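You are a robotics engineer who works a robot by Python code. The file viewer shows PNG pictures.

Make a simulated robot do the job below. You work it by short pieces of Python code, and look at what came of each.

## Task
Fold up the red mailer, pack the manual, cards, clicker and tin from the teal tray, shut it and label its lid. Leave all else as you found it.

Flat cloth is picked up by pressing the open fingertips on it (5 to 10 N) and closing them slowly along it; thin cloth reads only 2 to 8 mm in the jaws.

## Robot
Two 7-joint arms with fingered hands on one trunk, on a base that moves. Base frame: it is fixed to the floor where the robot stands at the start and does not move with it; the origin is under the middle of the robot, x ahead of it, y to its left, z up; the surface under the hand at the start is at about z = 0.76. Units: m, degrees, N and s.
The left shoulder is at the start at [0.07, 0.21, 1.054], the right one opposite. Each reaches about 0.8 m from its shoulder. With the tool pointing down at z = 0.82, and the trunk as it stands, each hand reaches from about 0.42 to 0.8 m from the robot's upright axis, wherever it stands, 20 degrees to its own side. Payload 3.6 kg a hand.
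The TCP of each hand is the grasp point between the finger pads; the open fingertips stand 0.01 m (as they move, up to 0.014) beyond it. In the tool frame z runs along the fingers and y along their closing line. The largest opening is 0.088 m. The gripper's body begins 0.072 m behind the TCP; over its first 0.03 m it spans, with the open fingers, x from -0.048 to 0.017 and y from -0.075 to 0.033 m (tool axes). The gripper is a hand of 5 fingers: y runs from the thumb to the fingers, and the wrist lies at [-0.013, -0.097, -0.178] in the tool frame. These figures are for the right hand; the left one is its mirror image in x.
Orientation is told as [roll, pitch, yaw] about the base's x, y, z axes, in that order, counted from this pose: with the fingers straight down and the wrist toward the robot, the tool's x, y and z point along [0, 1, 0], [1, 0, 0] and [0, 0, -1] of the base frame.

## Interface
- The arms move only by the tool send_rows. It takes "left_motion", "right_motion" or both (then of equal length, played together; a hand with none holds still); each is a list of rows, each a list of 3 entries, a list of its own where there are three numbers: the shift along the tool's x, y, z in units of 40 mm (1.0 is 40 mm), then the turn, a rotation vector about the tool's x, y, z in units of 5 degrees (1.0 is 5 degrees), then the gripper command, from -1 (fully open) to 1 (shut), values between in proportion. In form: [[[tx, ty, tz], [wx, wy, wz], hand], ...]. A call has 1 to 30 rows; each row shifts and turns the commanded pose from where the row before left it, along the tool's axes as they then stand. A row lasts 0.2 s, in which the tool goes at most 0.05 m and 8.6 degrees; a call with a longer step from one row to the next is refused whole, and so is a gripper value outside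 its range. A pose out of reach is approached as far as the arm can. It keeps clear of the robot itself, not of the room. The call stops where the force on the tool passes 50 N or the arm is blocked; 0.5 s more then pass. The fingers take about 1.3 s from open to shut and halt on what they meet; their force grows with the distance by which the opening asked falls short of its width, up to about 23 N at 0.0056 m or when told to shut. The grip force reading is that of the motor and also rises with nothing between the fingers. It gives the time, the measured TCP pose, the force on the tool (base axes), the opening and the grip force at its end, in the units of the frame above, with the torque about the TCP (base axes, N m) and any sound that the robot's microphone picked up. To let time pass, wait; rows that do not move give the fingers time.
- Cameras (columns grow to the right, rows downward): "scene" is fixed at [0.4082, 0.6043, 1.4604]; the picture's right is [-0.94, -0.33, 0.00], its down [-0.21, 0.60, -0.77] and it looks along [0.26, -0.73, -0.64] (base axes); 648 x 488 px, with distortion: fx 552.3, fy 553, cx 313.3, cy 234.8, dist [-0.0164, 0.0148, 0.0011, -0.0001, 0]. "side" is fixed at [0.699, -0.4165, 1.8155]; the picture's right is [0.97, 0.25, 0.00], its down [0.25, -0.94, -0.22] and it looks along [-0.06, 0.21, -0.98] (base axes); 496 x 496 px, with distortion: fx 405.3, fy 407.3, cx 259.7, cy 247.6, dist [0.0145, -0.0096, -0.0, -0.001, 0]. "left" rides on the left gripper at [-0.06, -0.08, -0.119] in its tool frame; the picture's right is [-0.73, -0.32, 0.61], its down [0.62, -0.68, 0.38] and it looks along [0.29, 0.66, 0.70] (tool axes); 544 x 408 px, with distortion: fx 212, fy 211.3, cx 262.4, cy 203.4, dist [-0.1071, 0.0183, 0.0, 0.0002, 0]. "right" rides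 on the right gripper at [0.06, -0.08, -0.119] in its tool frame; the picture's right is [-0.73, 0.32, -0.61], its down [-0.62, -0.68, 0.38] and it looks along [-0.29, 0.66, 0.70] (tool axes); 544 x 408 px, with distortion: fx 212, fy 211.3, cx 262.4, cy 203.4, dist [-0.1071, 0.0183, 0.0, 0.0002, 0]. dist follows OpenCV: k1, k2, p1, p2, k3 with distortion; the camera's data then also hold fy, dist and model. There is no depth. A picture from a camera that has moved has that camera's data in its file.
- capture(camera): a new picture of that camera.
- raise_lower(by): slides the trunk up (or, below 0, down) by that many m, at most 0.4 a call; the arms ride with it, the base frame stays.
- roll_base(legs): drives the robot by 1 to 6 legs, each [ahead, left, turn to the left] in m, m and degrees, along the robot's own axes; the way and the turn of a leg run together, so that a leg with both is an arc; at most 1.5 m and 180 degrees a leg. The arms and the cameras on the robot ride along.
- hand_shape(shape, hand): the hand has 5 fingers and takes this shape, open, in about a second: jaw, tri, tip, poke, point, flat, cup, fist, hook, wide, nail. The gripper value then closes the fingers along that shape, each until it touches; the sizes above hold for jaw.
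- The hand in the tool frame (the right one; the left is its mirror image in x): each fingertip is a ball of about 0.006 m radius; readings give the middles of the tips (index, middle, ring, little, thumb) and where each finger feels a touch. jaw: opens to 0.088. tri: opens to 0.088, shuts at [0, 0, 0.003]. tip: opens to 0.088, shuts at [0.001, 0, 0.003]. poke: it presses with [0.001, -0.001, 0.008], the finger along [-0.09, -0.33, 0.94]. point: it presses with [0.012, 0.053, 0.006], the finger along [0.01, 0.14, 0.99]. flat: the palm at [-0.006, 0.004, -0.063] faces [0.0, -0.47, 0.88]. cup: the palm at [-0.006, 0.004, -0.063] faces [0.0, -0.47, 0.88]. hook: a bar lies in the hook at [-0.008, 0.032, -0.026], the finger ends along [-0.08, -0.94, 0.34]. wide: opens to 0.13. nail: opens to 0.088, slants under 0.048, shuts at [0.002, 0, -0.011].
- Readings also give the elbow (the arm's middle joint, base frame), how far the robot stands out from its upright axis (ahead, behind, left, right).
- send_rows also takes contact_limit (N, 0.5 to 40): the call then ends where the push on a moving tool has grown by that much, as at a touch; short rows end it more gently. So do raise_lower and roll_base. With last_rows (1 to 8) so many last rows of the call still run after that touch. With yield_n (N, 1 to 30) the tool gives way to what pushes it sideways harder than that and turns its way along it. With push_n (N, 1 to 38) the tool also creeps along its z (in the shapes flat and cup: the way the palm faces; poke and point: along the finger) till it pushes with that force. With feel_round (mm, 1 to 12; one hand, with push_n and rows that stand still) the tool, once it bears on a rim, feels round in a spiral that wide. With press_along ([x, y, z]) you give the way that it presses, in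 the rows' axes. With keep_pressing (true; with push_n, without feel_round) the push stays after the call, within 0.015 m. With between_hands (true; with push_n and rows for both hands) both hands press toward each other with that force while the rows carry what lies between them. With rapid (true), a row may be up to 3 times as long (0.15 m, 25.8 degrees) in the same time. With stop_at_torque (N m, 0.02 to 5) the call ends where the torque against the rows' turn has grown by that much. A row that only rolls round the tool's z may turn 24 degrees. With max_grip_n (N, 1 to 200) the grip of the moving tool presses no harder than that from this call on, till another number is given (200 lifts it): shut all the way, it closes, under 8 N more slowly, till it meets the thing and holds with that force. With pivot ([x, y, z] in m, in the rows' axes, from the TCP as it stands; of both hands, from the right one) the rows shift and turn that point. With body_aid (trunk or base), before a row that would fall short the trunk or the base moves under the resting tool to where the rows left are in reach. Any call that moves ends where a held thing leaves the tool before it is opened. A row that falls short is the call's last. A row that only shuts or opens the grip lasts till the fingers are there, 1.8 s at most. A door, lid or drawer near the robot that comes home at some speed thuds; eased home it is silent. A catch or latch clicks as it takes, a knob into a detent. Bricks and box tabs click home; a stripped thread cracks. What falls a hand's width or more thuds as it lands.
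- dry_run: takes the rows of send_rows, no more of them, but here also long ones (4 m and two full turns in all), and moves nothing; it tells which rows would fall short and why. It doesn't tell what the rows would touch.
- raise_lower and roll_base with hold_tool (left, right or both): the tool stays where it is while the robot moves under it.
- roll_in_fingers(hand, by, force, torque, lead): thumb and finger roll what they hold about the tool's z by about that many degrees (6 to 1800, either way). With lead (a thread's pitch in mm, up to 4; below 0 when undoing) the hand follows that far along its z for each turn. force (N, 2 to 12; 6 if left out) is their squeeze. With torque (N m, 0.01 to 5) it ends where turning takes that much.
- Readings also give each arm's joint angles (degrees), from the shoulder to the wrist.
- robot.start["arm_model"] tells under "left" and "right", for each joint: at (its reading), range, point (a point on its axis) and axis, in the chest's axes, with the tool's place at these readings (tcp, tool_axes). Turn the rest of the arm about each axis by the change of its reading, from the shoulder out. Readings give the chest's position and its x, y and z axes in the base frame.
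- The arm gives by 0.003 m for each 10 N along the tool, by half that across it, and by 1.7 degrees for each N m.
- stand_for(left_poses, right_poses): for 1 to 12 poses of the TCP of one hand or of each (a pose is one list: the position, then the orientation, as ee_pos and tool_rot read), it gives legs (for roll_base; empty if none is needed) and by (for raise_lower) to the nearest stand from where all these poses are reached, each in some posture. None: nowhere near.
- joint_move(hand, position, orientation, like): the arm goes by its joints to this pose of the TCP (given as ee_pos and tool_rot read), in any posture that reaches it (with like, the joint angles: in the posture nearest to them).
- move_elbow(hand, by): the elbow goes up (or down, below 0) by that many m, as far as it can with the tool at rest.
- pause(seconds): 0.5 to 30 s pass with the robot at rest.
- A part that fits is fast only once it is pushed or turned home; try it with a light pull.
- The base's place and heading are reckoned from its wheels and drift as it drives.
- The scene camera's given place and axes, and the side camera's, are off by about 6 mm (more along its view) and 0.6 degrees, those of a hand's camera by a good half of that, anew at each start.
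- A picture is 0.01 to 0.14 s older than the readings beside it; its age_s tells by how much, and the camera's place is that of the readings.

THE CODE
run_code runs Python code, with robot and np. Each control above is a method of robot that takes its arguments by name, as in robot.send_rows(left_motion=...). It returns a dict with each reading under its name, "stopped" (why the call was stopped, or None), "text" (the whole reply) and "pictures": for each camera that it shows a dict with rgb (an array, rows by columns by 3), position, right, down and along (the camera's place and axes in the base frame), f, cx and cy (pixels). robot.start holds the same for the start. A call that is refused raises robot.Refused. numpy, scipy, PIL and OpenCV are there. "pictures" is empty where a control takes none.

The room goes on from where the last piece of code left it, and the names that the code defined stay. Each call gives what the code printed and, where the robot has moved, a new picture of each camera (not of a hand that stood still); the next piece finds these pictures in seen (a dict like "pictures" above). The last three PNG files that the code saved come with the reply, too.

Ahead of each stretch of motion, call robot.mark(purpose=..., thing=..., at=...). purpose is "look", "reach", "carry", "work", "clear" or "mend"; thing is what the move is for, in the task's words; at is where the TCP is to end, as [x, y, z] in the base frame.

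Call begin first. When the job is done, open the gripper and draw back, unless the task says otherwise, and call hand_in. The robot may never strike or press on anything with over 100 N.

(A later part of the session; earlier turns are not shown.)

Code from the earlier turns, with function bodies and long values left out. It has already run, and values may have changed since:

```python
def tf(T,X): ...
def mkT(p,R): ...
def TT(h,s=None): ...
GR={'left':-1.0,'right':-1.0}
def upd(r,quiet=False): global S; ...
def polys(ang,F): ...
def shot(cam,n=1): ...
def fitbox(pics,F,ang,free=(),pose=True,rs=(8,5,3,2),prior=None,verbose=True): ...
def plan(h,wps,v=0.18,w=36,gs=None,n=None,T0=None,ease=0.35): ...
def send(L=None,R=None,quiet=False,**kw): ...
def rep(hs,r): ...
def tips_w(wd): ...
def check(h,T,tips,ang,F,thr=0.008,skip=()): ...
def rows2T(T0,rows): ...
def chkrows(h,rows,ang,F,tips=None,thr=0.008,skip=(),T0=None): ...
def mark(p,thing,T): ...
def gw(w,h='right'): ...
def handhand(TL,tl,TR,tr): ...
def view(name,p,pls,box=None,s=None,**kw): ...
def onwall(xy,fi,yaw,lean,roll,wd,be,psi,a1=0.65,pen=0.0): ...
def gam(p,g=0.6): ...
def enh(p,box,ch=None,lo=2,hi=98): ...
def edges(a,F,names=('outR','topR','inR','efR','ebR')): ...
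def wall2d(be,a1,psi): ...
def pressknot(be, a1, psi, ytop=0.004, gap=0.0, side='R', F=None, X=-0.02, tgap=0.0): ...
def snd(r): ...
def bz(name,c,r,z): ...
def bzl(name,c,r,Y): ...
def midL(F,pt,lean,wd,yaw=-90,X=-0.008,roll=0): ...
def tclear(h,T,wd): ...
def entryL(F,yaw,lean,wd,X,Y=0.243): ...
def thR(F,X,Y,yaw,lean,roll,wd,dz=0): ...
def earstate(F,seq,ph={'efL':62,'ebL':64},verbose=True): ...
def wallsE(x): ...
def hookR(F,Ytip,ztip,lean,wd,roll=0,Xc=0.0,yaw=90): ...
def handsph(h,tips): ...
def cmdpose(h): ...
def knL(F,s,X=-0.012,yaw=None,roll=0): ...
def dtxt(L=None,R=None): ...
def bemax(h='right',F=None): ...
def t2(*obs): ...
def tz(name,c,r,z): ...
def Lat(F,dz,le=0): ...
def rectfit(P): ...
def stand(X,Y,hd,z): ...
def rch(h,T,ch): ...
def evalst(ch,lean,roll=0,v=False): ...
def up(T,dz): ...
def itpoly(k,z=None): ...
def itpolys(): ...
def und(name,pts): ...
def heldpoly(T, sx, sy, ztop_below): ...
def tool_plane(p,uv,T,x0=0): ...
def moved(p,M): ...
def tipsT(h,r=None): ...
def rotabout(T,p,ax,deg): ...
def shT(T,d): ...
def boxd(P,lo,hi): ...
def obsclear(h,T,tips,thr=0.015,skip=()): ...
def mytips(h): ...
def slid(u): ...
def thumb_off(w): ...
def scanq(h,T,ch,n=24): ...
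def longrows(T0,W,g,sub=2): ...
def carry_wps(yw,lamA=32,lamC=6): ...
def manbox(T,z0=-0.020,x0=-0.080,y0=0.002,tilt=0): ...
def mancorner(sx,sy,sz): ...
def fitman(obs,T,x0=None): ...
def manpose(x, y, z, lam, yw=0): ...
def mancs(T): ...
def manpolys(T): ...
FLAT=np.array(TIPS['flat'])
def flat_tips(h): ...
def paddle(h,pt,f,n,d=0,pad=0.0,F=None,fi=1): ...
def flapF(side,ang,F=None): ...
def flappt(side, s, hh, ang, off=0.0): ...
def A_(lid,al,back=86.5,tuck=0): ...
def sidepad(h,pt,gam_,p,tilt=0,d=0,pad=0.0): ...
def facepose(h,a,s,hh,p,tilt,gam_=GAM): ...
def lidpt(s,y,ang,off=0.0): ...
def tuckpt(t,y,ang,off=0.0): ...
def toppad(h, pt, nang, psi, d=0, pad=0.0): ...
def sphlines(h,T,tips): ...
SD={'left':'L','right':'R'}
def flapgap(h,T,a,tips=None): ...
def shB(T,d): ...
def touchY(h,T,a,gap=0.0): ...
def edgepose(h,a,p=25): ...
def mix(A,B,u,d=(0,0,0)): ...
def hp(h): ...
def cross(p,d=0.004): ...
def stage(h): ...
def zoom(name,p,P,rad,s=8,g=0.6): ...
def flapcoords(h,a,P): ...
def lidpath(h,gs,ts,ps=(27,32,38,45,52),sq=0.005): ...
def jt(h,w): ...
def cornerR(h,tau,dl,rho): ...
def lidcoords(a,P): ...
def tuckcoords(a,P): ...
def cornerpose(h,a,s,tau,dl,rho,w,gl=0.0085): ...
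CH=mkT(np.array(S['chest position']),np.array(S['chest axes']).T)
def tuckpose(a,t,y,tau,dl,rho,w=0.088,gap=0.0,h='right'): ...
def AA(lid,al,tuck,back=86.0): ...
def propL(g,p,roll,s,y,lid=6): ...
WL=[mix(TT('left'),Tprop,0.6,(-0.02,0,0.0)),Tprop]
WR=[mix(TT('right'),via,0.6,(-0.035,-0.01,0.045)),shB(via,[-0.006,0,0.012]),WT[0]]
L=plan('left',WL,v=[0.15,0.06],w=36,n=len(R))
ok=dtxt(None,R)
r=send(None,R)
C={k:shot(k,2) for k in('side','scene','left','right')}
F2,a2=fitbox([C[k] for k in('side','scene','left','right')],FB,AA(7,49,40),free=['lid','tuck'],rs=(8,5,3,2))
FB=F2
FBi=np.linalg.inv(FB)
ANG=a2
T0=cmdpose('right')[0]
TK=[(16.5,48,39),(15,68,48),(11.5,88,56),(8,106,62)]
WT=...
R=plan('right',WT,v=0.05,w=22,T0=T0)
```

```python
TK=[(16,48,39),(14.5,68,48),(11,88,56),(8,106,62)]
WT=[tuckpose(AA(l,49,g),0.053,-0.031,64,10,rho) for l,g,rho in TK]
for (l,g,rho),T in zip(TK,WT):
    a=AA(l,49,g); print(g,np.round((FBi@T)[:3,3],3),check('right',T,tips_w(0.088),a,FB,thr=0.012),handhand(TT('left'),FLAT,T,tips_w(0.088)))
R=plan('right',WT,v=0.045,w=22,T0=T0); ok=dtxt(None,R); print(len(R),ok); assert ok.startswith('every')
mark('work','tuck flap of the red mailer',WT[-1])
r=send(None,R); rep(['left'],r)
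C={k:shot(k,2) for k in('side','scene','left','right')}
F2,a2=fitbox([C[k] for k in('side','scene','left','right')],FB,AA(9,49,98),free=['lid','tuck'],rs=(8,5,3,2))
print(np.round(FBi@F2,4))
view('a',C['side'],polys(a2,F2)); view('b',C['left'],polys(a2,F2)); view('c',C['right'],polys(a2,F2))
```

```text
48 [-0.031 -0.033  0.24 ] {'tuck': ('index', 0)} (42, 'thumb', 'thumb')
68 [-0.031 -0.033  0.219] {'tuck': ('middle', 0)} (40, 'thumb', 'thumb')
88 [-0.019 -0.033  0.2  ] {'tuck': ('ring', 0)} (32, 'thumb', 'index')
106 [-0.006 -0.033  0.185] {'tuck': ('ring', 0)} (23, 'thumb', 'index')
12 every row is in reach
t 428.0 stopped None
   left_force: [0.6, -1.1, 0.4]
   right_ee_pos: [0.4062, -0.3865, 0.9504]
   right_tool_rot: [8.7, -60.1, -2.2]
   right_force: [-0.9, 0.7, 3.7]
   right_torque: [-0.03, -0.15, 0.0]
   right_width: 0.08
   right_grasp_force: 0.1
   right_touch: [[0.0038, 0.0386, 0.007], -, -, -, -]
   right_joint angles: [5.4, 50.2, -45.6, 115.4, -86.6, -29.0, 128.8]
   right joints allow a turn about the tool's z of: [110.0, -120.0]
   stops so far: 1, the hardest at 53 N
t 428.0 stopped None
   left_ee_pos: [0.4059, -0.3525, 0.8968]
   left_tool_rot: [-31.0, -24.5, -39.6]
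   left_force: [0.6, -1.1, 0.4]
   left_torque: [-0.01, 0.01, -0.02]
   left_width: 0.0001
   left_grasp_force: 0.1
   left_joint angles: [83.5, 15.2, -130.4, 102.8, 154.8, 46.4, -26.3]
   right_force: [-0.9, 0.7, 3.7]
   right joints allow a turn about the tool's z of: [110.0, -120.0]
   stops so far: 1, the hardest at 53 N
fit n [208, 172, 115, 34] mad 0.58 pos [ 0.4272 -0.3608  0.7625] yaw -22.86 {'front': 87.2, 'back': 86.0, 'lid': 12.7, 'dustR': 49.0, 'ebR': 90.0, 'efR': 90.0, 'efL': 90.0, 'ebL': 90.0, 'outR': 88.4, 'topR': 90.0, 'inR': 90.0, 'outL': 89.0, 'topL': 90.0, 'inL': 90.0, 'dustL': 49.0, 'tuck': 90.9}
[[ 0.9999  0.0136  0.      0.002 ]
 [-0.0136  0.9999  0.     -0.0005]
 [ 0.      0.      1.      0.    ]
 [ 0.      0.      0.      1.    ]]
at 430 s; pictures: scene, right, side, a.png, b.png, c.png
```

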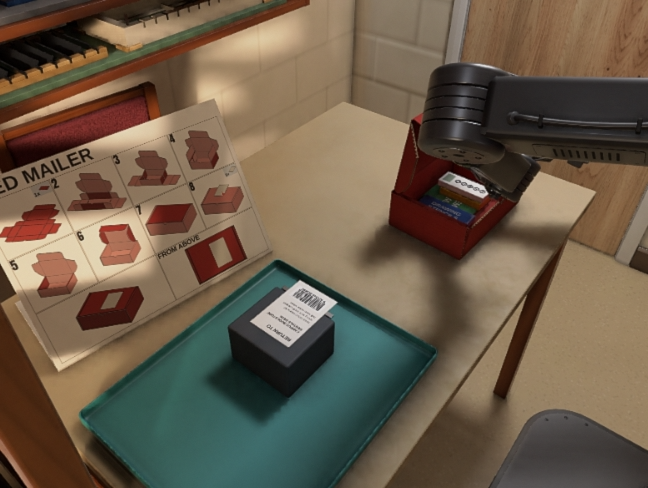

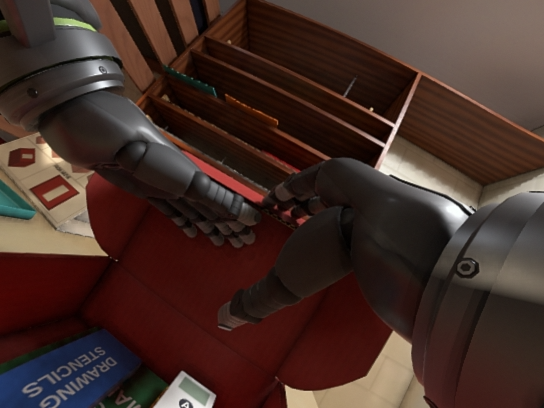

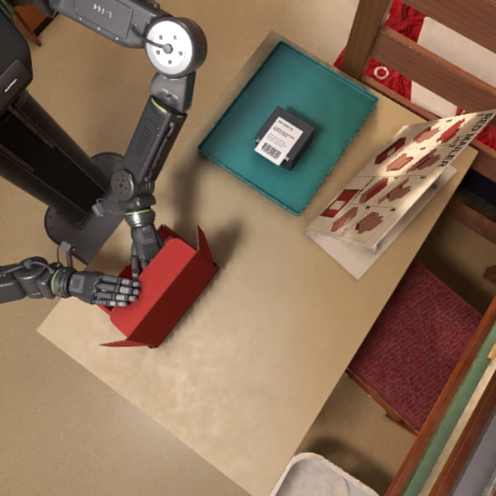

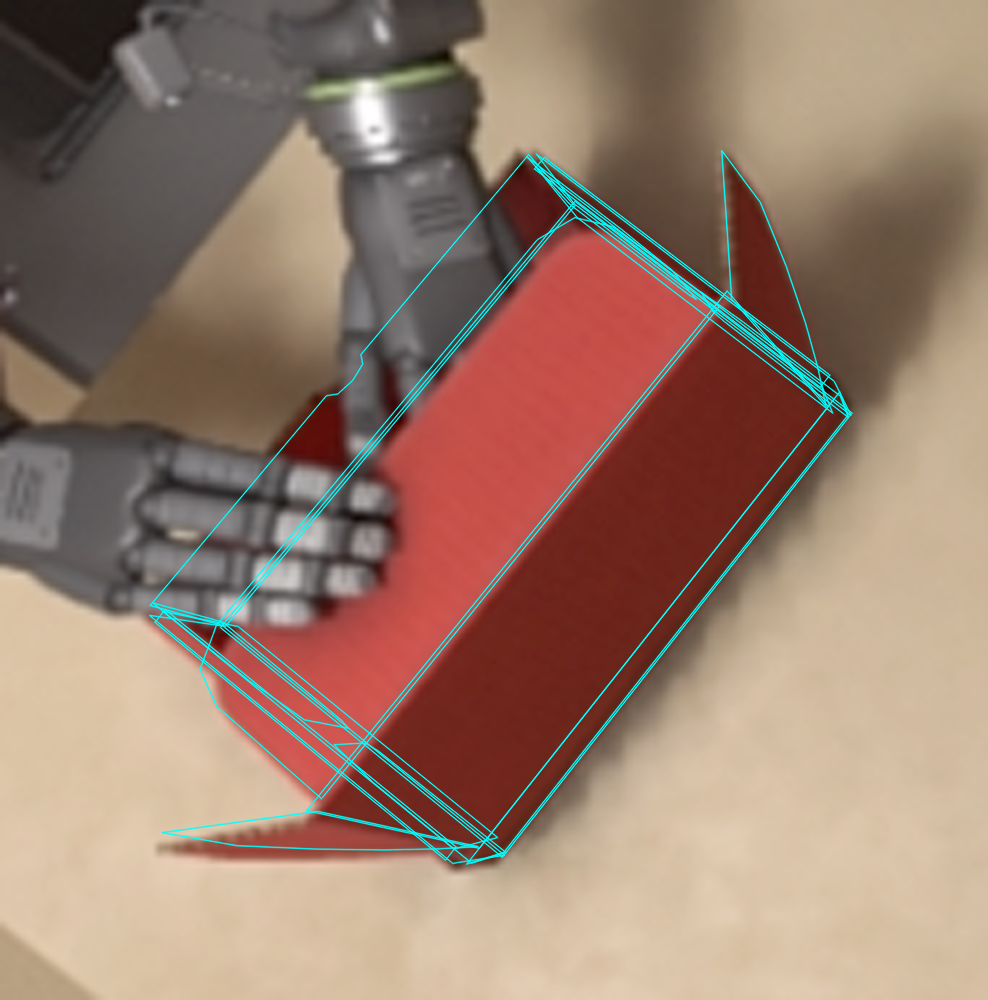

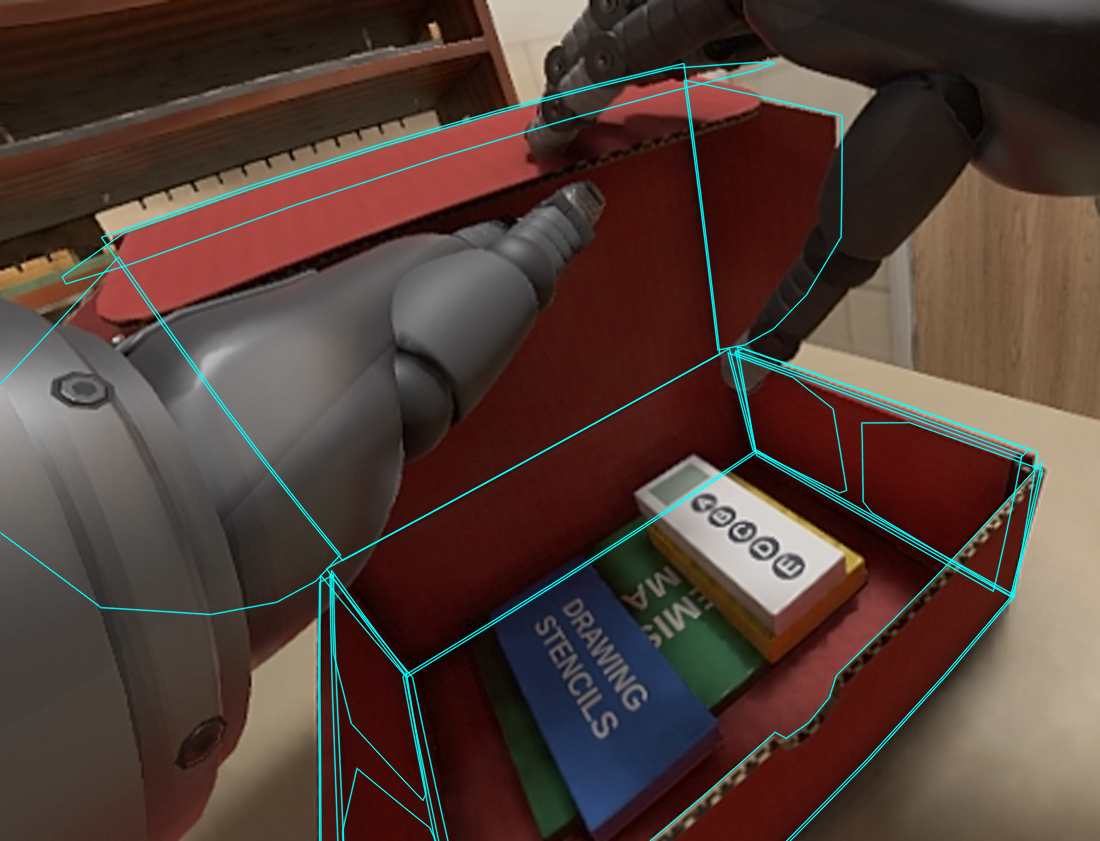

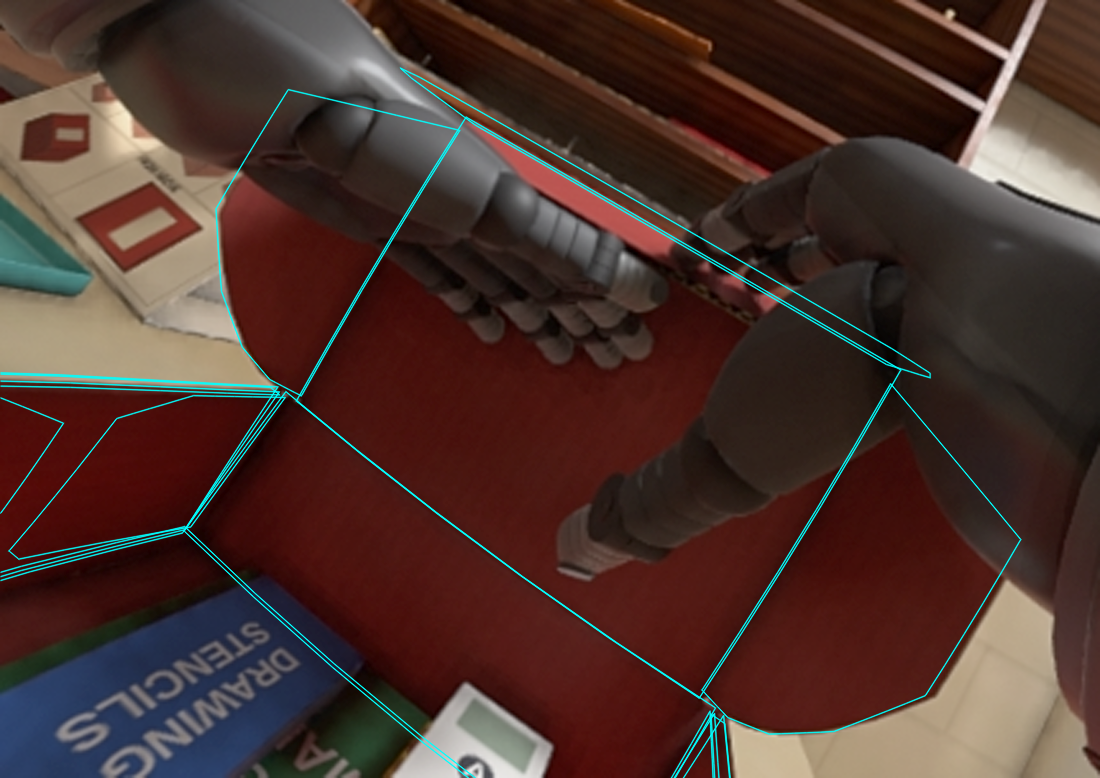

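```python
F2,a2=fitbox([C[k] for k in('side','scene','left')],F2,AA(11,49,103),free=['lid','tuck','dustL','dustR'],rs=(4,3,2))
FB=F2; FBi=np.linalg.inv(FB); ANG=a2
WJ=0.052; TAU,DL=45,22
def thumbpose(h,a,s,hh,rho,gap=0.0,w=WJ):
    R=cornerR(h,TAU,DL,rho); p=tf(FB,flappt(SD[h],s,hh,a,0.0085+gap)); return mkT(p-R@jt(h,w)[4],R)
AR=AA(3,49,52)
Tpre={h:thumbpose(h,AR,0.126,0.052,8,0.013) for h in('left','right')}
for h in Tpre: print(h,np.round((FBi@Tpre[h])[:3,3],3),check(h,Tpre[h],tips_w(WJ),AR,FB,thr=0.02),check(h,Tpre[h],tips_w(0.088),AR,FB,thr=0.02),check(h,Tpre[h],FLAT,AR,FB,thr=0.02),scanq(h,Tpre[h],CH,8))
T0R=cmdpose('right')[0]; T0L=TT('left')
r1=tuckpose(AA(7,49,78),0.055,-0.031,62,11,52); r2=tuckpose(AA(4,49,48),0.056,-0.034,60,12,41,gap=0.002)
WR=[r1,r2,mix(r2,Tpre['right'],0.55,(-0.005,-0.035,0.055)),shB(Tpre['right'],[0,-0.02,0.028]),Tpre['right']]
l1=shB(T0L,[-0.04,0.035,0.005])
WL=[l1,mix(l1,Tpre['left'],0.5,(-0.05,0.06,0.055)),shB(Tpre['left'],[-0.015,0.035,0.04]),Tpre['left']]
gR=gw(WJ,'right')
R=plan('right',WR,v=[0.08,0.08,0.16,0.16,0.08],w=34,T0=T0R,gs=[-1,-1,-0.7,gR,gR]); L=plan('left',WL,v=[0.1,0.18,0.18,0.08],w=36); print(len(R),len(L))
n=max(len(L),len(R)); R=plan('right',WR,v=[0.08,0.08,0.16,0.16,0.08],w=34,T0=T0R,gs=[-1,-1,-0.7,gR,gR],n=n); L=plan('left',WL,v=[0.1,0.18,0.18,0.08],w=36,n=n)
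print(dtxt(L,R))
chkrows('left',L,AR,FB,tips=FLAT,thr=0.012); chkrows('right',R,AR,FB,thr=0.012,T0=T0R)
print(min(handhand(a_,FLAT,b_,tips_w(0.088)) for a_,b_ in zip(rows2T(T0L,L),rows2T(T0R,R))))
```

```text
fit n [209, 173, 138] mad 0.54 pos [ 0.4271 -0.3604  0.7625] yaw -22.65 {'front': 87.2, 'back': 86.0, 'lid': 12.5, 'dustR': 44.5, 'ebR': 90.0, 'efR': 90.0, 'efL': 90.0, 'ebL': 90.0, 'outR': 88.4, 'topR': 90.0, 'inR': 90.0, 'outL': 89.0, 'topL': 90.0, 'inL': 90.0, 'dustL': 49.0, 'tuck': 103.3}
left [0.094 0.151 0.209] {'dustL': ('thumb', 13)} {'dustL': ('thumb', 8)} {} [(41.2, [57.0, 34.0, -63.0, 77.0, 100.0, -40.0, 6.0])]
right [ 0.094 -0.151  0.209] {'dustR': ('thumb', 13)} {'dustR': ('thumb', 8)} {} [(34.0, [84.0, 57.0, -111.0, 71.0, -13.0, 39.0, 138.0])]
15 16
every row is in reach
  chk right 3 {'tuck': ('little', 4)}
  chk right 4 {'tuck': ('middle', -7)}
  chk right 5 {'tuck': ('index', 3)}
(28, 'thumb', 'index')
at 432 s; pictures: scene, side
```

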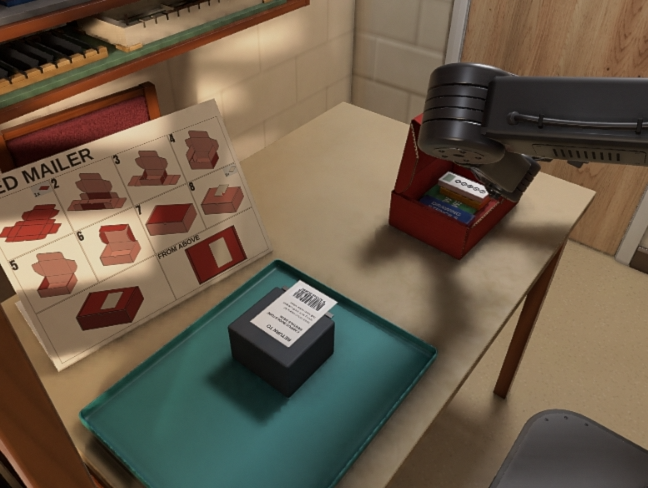

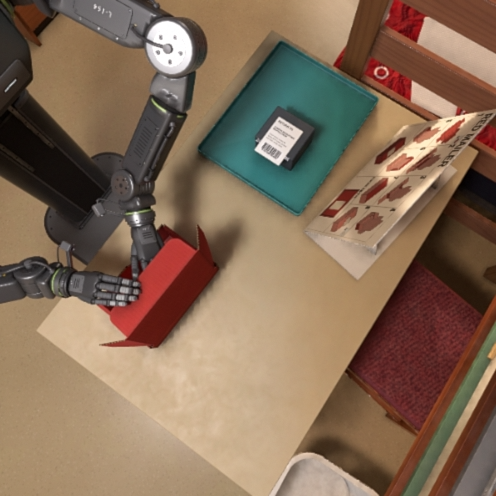

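```python
mark('reach','dust flaps and lid of the red mailer',Tpre['right'])
r=send(L,R)
upd(robot.hand_shape(shape='jaw',hand='left'),True); GR['left']=-1
C={k:shot(k,2) for k in('side','scene','left','right')}
F2,a2=fitbox([C[k] for k in('side','scene','left','right')],FB,AA(3,47,52),free=['lid','tuck','dustL','dustR'],rs=(8,5,3,2))
print(np.round(FBi@F2,4))
view('a',C['side'],polys(a2,F2)); view('b',C['left'],polys(a2,F2)); view('c',C['right'],polys(a2,F2))
```

```text
t 436.8 stopped None
   left_ee_pos: [0.5713, -0.257, 0.9706]
   left_tool_rot: [-42.2, -7.8, -44.9]
   left_force: [-0.8, 0.5, 0.2]
   left_torque: [0.04, 0.02, 0.0]
   left_width: 0.0001
   left_grasp_force: 0.0
   left_joint angles: [78.6, 37.4, -100.1, 77.7, 138.8, -22.4, -12.9]
   right_ee_pos: [0.4551, -0.5362, 0.9713]
   right_tool_rot: [42.1, -7.0, -0.7]
   right_force: [0.9, -0.4, 0.5]
   right_torque: [-0.02, -0.02, 0.0]
   right_width: 0.0522
   right_grasp_force: 0.2
   right_joint angles: [47.6, 53.3, -49.3, 72.4, 118.5, -52.3, -16.8]
   left joints allow a turn about the tool's z of: [60.0, -120.0]
   right joints allow a turn about the tool's z of: [120.0, -40.0]
   stops so far: 1, the hardest at 53 N
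fit n [232, 178, 174, 186] mad 0.48 pos [ 0.4282 -0.3612  0.7625] yaw -22.86 {'front': 87.2, 'back': 86.0, 'lid': 6.6, 'dustR': 50.6, 'ebR': 90.0, 'efR': 90.0, 'efL': 90.0, 'ebL': 90.0, 'outR': 88.4, 'topR': 90.0, 'inR': 90.0, 'outL': 89.0, 'topL': 90.0, 'inL': 90.0, 'dustL': 51.1, 'tuck': 58.4}
[[ 1.      0.0036  0.      0.0014]
 [-0.0036  1.      0.     -0.0003]
 [ 0.      0.      1.      0.    ]
 [ 0.      0.      0.      1.    ]]
at 438 s; pictures: scene, right, left, side, a.png, b.png, c.png
```

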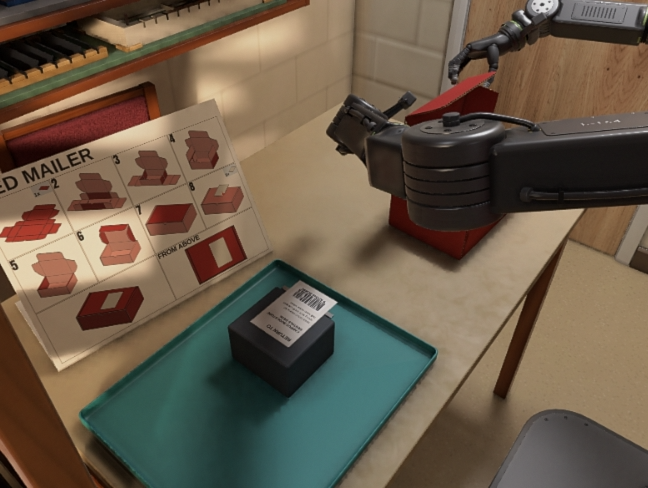

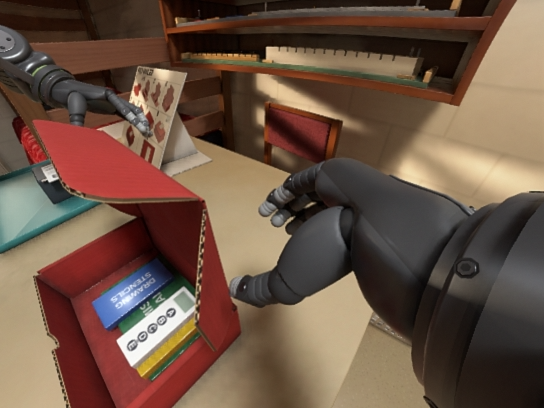

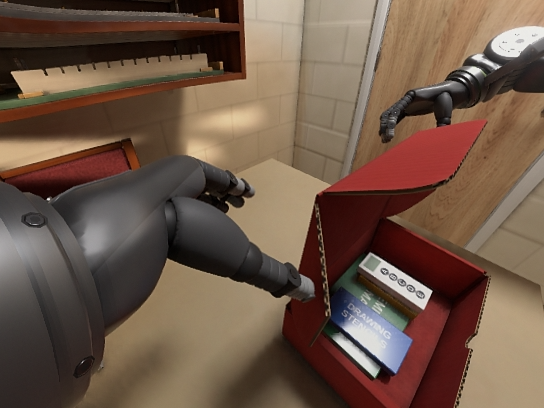

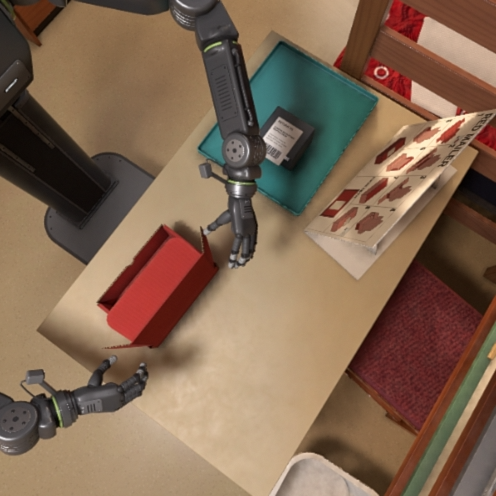

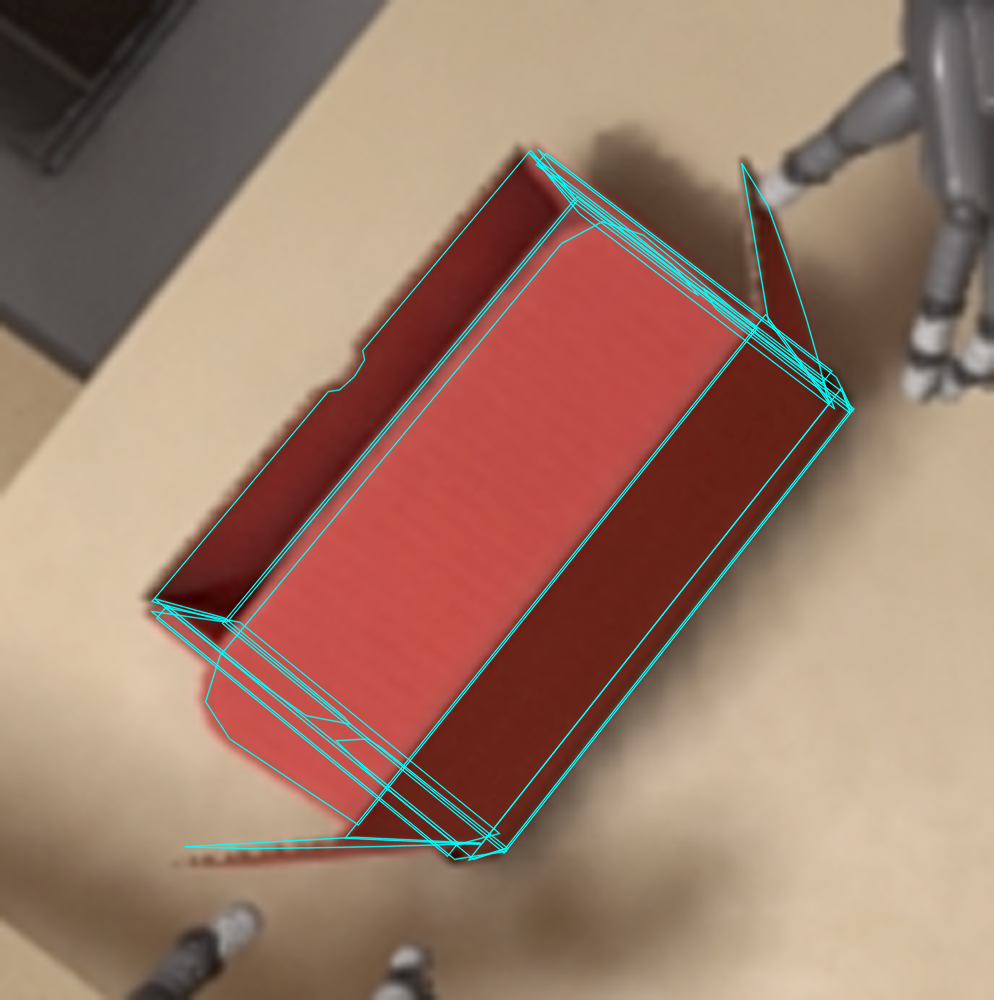

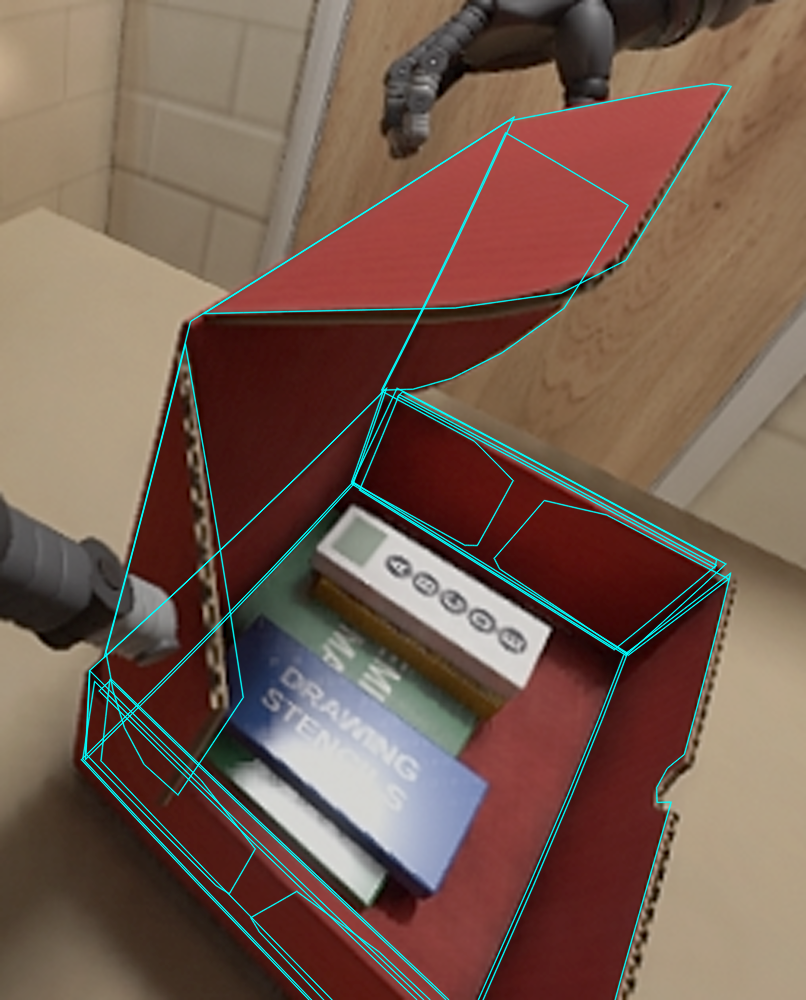

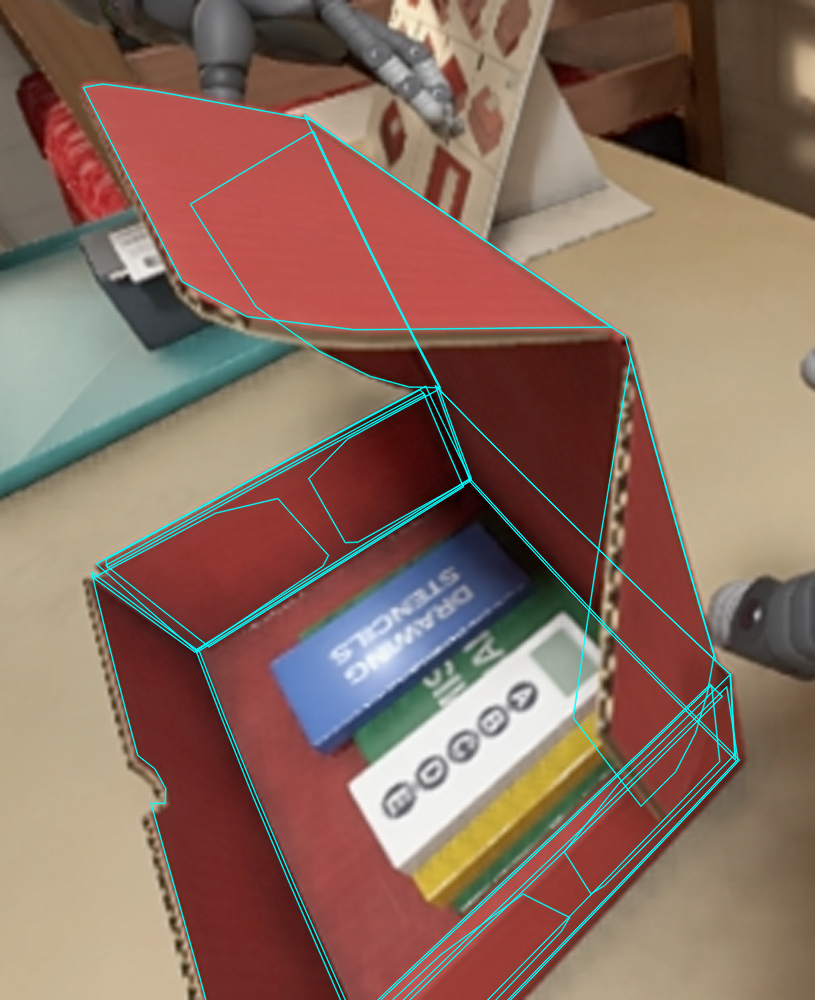

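```python
FB=F2; FBi=np.linalg.inv(FB); ANG=a2
APP=((48,0.126,0.047,0.002),(75,0.125,0.043,0),(104,0.1235,0.042,0))
WA={h:[thumbpose(h,AA(6.6,al,58),s,hh,11,gp) for al,s,hh,gp in APP] for h in('left','right')}
DRV=((8,0.1195,12),(17,0.1150,19),(29,0.1115,28),(44,0.1095,39),(61,0.109,50))
WD={h:[cornerpose(h,AA(l,104,58),s,TAU,DL,rho,WJ) for l,s,rho in DRV] for h in('left','right')}
h='right'
for (al,s,hh,gp),T in zip(APP,WA[h]):
    a=AA(6.6,al,58); print(al,np.round((FBi@T)[:3,3],3),np.round(lidcoords(a,tf(T,jt(h,WJ))[:3]),3).tolist(),check(h,T,tips_w(WJ),a,FB,thr=0.014))
for (l,s,rho),T in zip(DRV,WD[h]):
    a=AA(l,104,58); P=tf(T,jt(h,WJ)); print(l,np.round((FBi@T)[:3,3],3),np.round(flapcoords(h,a,P[4:])[0],3),np.round(lidcoords(a,P[:3]),3).tolist(),check(h,T,tips_w(WJ),a,FB,thr=0.016))
gJ=gw(WJ,'right')
L=plan('left',WA['left']+WD['left'],n=30,gs=[gJ]*8); R=plan('right',WA['right']+WD['right'],n=30); print(dtxt(L,R))
```

```text
48 [ 0.083 -0.14   0.209] [[0.138, -0.124, 0.029], [0.128, -0.132, 0.035], [0.121, -0.143, 0.04]] {'dustR': ('thumb', 2)}
75 [ 0.072 -0.12   0.207] [[0.137, -0.104, 0.018], [0.127, -0.112, 0.024], [0.12, -0.123, 0.029]] {'lid': ('index', 10), 'dustR': ('thumb', 0)}
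104 [ 0.069 -0.099  0.206] [[0.135, -0.082, 0.015], [0.125, -0.091, 0.021], [0.118, -0.102, 0.026]] {'lid': ('index', 7), 'dustR': ('thumb', 0)}
8 [ 0.059 -0.097  0.2  ] [0.119 0.049 0.008] [[0.131, -0.081, 0.008], [0.121, -0.089, 0.014], [0.114, -0.1, 0.02]] {'lid': ('index', 0), 'tuck': ('indexP', 9), 'dustR': ('thumb', 0)}
17 [ 0.042 -0.097  0.189] [0.115 0.049 0.008] [[0.124, -0.081, 0.008], [0.114, -0.089, 0.014], [0.107, -0.1, 0.019]] {'lid': ('index', 0), 'tuck': ('indexP', 9), 'dustR': ('thumb', 0)}
29 [ 0.021 -0.097  0.173] [0.112 0.05  0.008] [[0.118, -0.081, 0.008], [0.108, -0.089, 0.013], [0.1, -0.1, 0.018]] {'lid': ('index', 0), 'tuck': ('indexP', 10), 'dustR': ('thumb', 0)}
44 [ 0.001 -0.097  0.149] [0.109 0.05  0.009] [[0.112, -0.08, 0.008], [0.101, -0.089, 0.012], [0.093, -0.1, 0.017]] {'lid': ('index', 0), 'tuck': ('indexP', 14), 'dustR': ('thumb', 0)}
61 [-0.013 -0.097  0.119] [0.109 0.05  0.008] [[0.105, -0.08, 0.008], [0.094, -0.089, 0.011], [0.086, -0.1, 0.015]] {'lid': ('index', 0), 'dustR': ('thumb', 0), 'outR': ('thumb', 16), 'topR': ('thumb', 12), 'inR': ('thumb', 12)}
every row is in reach
at 438 s; pictures: scene, side
```

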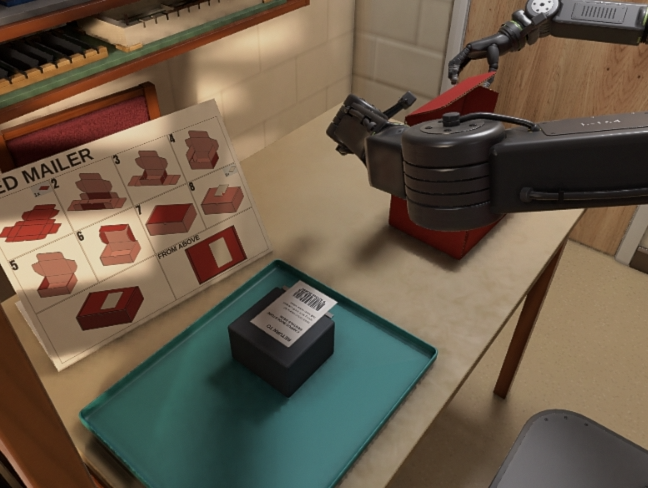

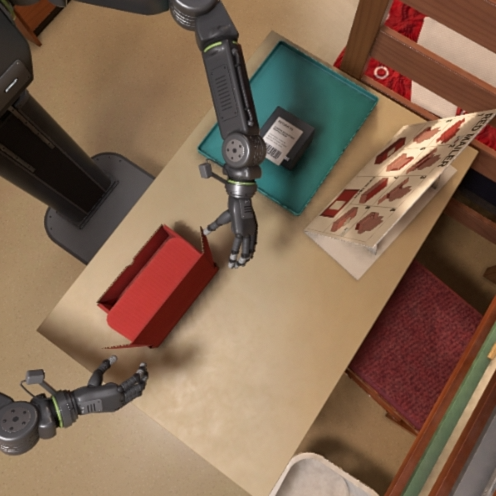

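```python
R=plan('right',WA['right'],v=[0.03,0.045,0.04],w=20); L=plan('left',WA['left'],v=[0.03,0.045,0.04],w=20,n=len(R))
for x in L+R: x[2]=gJ
print(len(R),dtxt(L,R))
mark('work','dust flaps of the red mailer',WA['right'][-1])
r=send(L,R)
C={k:shot(k,2) for k in('side','scene','left','right')}
F2,a2=fitbox([C[k] for k in('side','scene','left','right')],FB,AA(7,102,58),free=['lid','tuck','dustL','dustR'],rs=(6,4,3,2))
print(np.round(FBi@F2,4))
view('a',C['side'],polys(a2,F2)); view('b',C['left'],polys(a2,F2)); view('c',C['right'],polys(a2,F2))
for h in('left','right'): print(np.round(flapcoords(h,a2,hp(h)[4:]),4),np.round(lidcoords(a2,hp(h)[:3]),3).tolist())
```

```text
10 every row is in reach
t 440.4 stopped None
   left_ee_pos: [0.5315, -0.2951, 0.9673]
   left_tool_rot: [-40.8, -10.0, -45.1]
   left_force: [0.6, 2.8, 0.6]
   left_torque: [0.02, -0.02, -0.08]
   left_width: 0.0537
   left_grasp_force: 0.1
   left_touch: [-, -, -, -, [-0.0028, -0.0305, 0.0065]]
   left_joint angles: [83.5, 33.8, -109.1, 85.8, 133.8, -9.6, -4.1]
   right_ee_pos: [0.4518, -0.4796, 0.9687]
   right_tool_rot: [40.6, -10.4, -0.4]
   right_force: [-1.6, -2.0, 0.1]
   right_torque: [-0.04, 0.01, 0.09]
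   right_width: 0.0519
   right_grasp_force: 0.2
   right_touch: [-, -, -, -, [0.0023, -0.0298, 0.0041]]
   right_joint angles: [43.3, 55.3, -50.7, 86.5, 112.7, -40.9, -9.7]
   left joints allow a turn about the tool's z of: [70.0, -30.0]
   right joints allow a turn about the tool's z of: [140.0, -50.0]
   stops so far: 1, the hardest at 53 N
fit n [170, 179, 149, 130] mad 0.58 pos [ 0.4271 -0.3604  0.7625] yaw -22.74 {'front': 87.2, 'back': 86.0, 'lid': 8.4, 'dustR': 85.7, 'ebR': 90.0, 'efR': 90.0, 'efL': 90.0, 'ebL': 90.0, 'outR': 88.4, 'topR': 90.0, 'inR': 90.0, 'outL': 89.0, 'topL': 90.0, 'inL': 90.0, 'dustL': 101.0, 'tuck': 59.2}
[[ 1.     -0.0021  0.     -0.0014]
 [ 0.0021  1.      0.      0.0004]
 [ 0.      0.      1.      0.    ]
 [ 0.      0.      0.      1.    ]]
[[0.123  0.0388 0.0074]] [[0.133, 0.083, 0.02], [0.123, 0.094, 0.025], [0.116, 0.104, 0.031]]
[[ 0.1246  0.04   -0.0033]] [[0.135, -0.083, 0.019], [0.125, -0.092, 0.023], [0.118, -0.103, 0.029]]
at 440 s; pictures: scene, right, left, side, a.png, b.png, c.png
```

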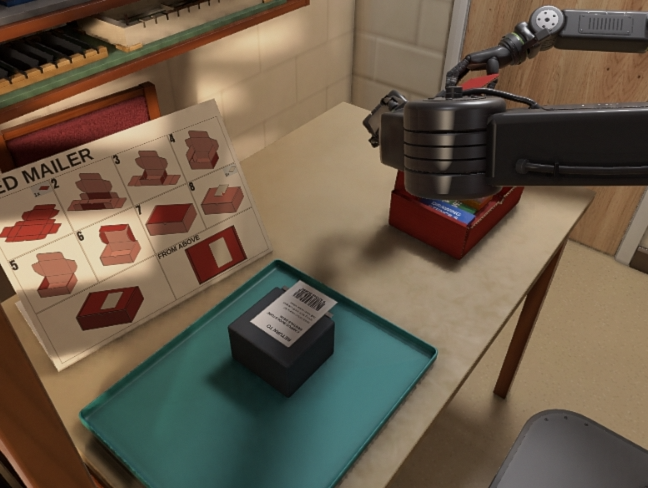

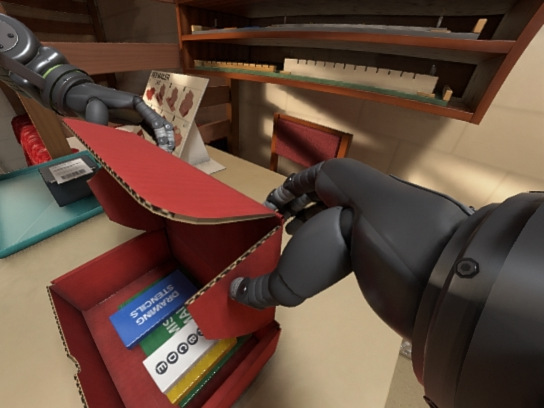

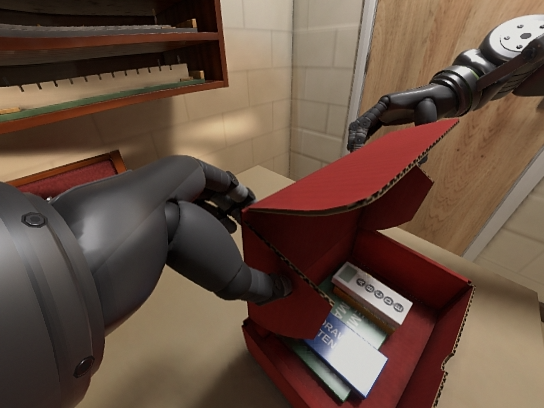

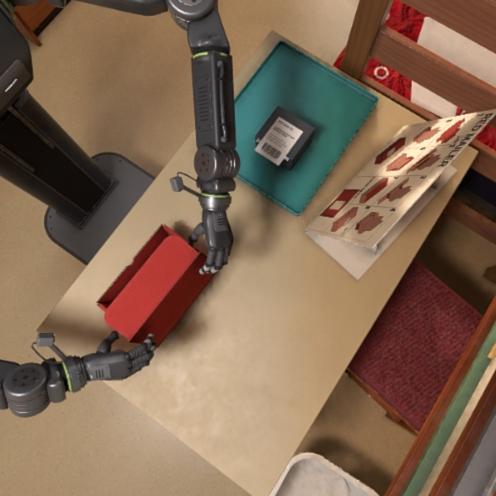

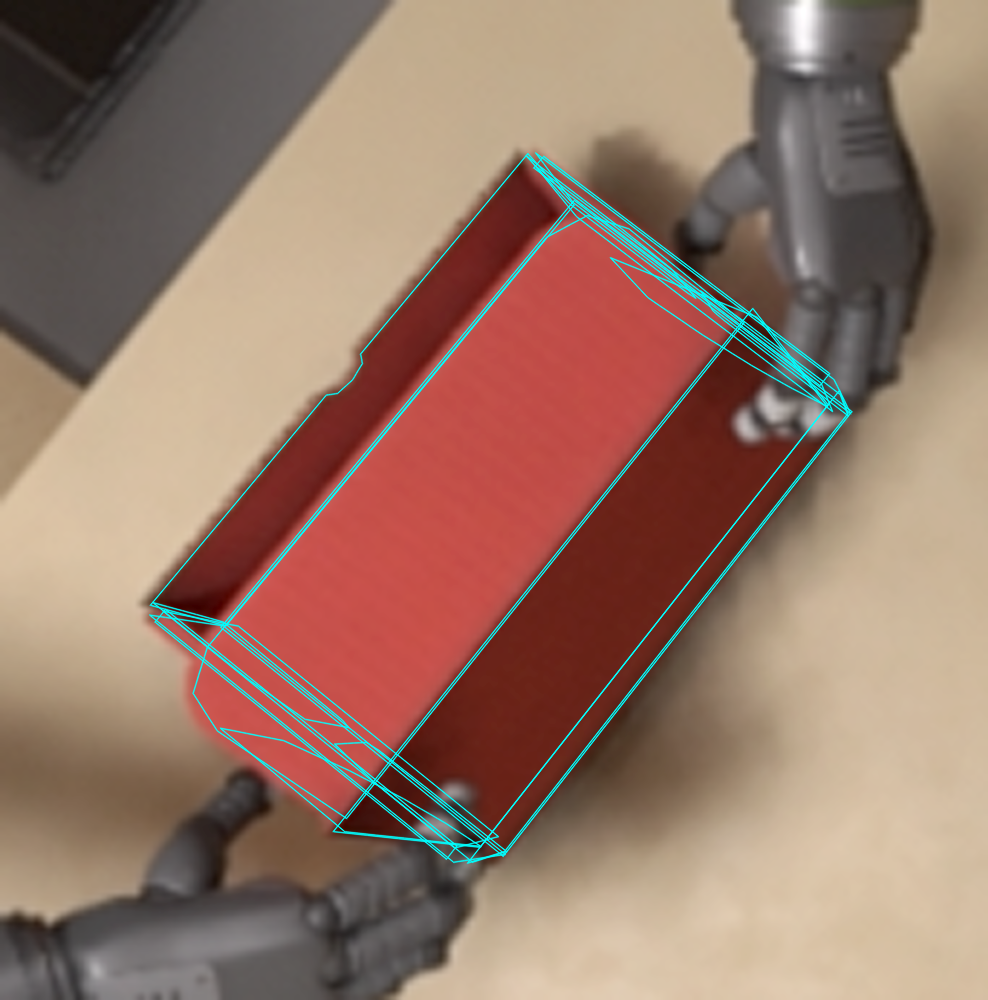

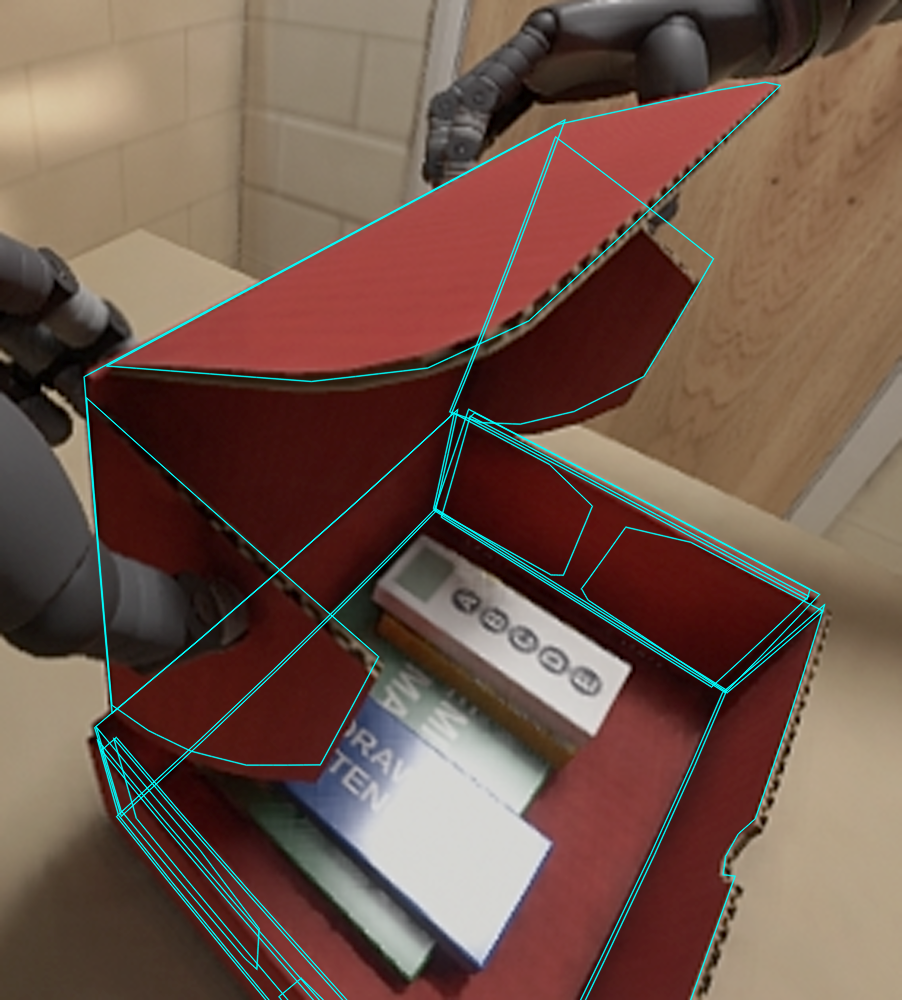

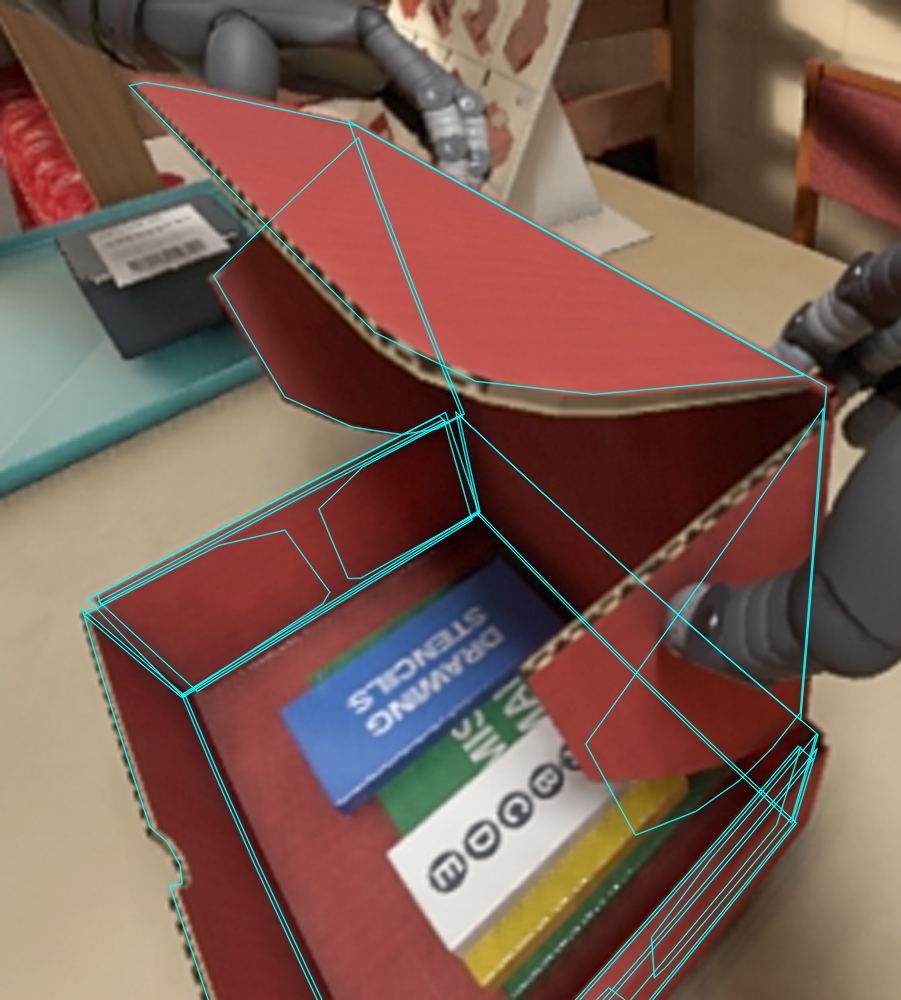

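```python
T0_={h:cmdpose(h)[0] for h in('left','right')}
R=plan('right',WD['right'][:3],v=0.04,w=16,T0=T0_['right']); L=plan('left',WD['left'][:3],v=0.04,w=16,n=len(R),T0=T0_['left'])
ok=dtxt(L,R); print(len(R),ok); assert ok.startswith('every')
mark('work','lid of the red mailer',WD['right'][2])
r=send(L,R,contact_limit=14)
C={k:shot(k,2) for k in('side','scene','left','right')}
F2,a2=fitbox([C[k] for k in('side','scene','left','right')],FB,AA(27,103,58),free=['lid','tuck'],rs=(8,5,3,2))
print(np.round(FBi@F2,4))
view('a',C['side'],polys(a2,F2)); view('b',C['left'],polys(a2,F2)); view('c',C['right'],polys(a2,F2))
```

```text
9 every row is in reach
t 443.5 stopped None
   left_ee_pos: [0.4847, -0.28, 0.9356]
   left_tool_rot: [-34.1, -25.8, -47.7]
   left_force: [-0.2, 1.1, 0.7]
   left_torque: [0.01, -0.01, -0.01]
   left_width: 0.0519
   left_grasp_force: 0.0
   left_touch: [[-0.0067, 0.0282, 0.0042], -, -, -, [-0.0027, -0.0305, 0.006]]
   left_joint angles: [78.0, 38.7, -113.6, 99.0, 122.6, 13.3, -12.0]
   right_ee_pos: [0.4097, -0.4601, 0.9354]
   right_tool_rot: [33.8, -25.5, 1.7]
   right_force: [-0.5, -2.1, 2.5]
   right_torque: [0.02, 0.02, 0.04]
   right_width: 0.0483
   right_grasp_force: 0.2
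   right_touch: [[0.0073, 0.0276, 0.0049], -, -, -, [0.0023, -0.0281, 0.0062]]
   right_joint angles: [21.8, 59.6, -39.9, 99.0, 120.1, -24.3, -34.1]
   left joints allow a turn about the tool's z of: [0.0, -30.0]
   right joints allow a turn about the tool's z of: [0.0, -70.0]
   stops so far: 1, the hardest at 53 N
fit n [160, 134, 98, 96] mad 0.44 pos [ 0.4276 -0.3604  0.7625] yaw -22.37 {'front': 87.2, 'back': 86.0, 'lid': 26.3, 'dustR': 103.0, 'ebR': 90.0, 'efR': 90.0, 'efL': 90.0, 'ebL': 90.0, 'outR': 88.4, 'topR': 90.0, 'inR': 90.0, 'outL': 89.0, 'topL': 90.0, 'inL': 90.0, 'dustL': 103.0, 'tuck': 57.8}
[[ 1.     -0.0085  0.     -0.0009]
 [ 0.0085  1.      0.      0.0006]
 [ 0.      0.      1.      0.    ]
 [ 0.      0.      0.      1.    ]]
at 444 s; pictures: scene, right, left, side, a.png, b.png, c.png
```

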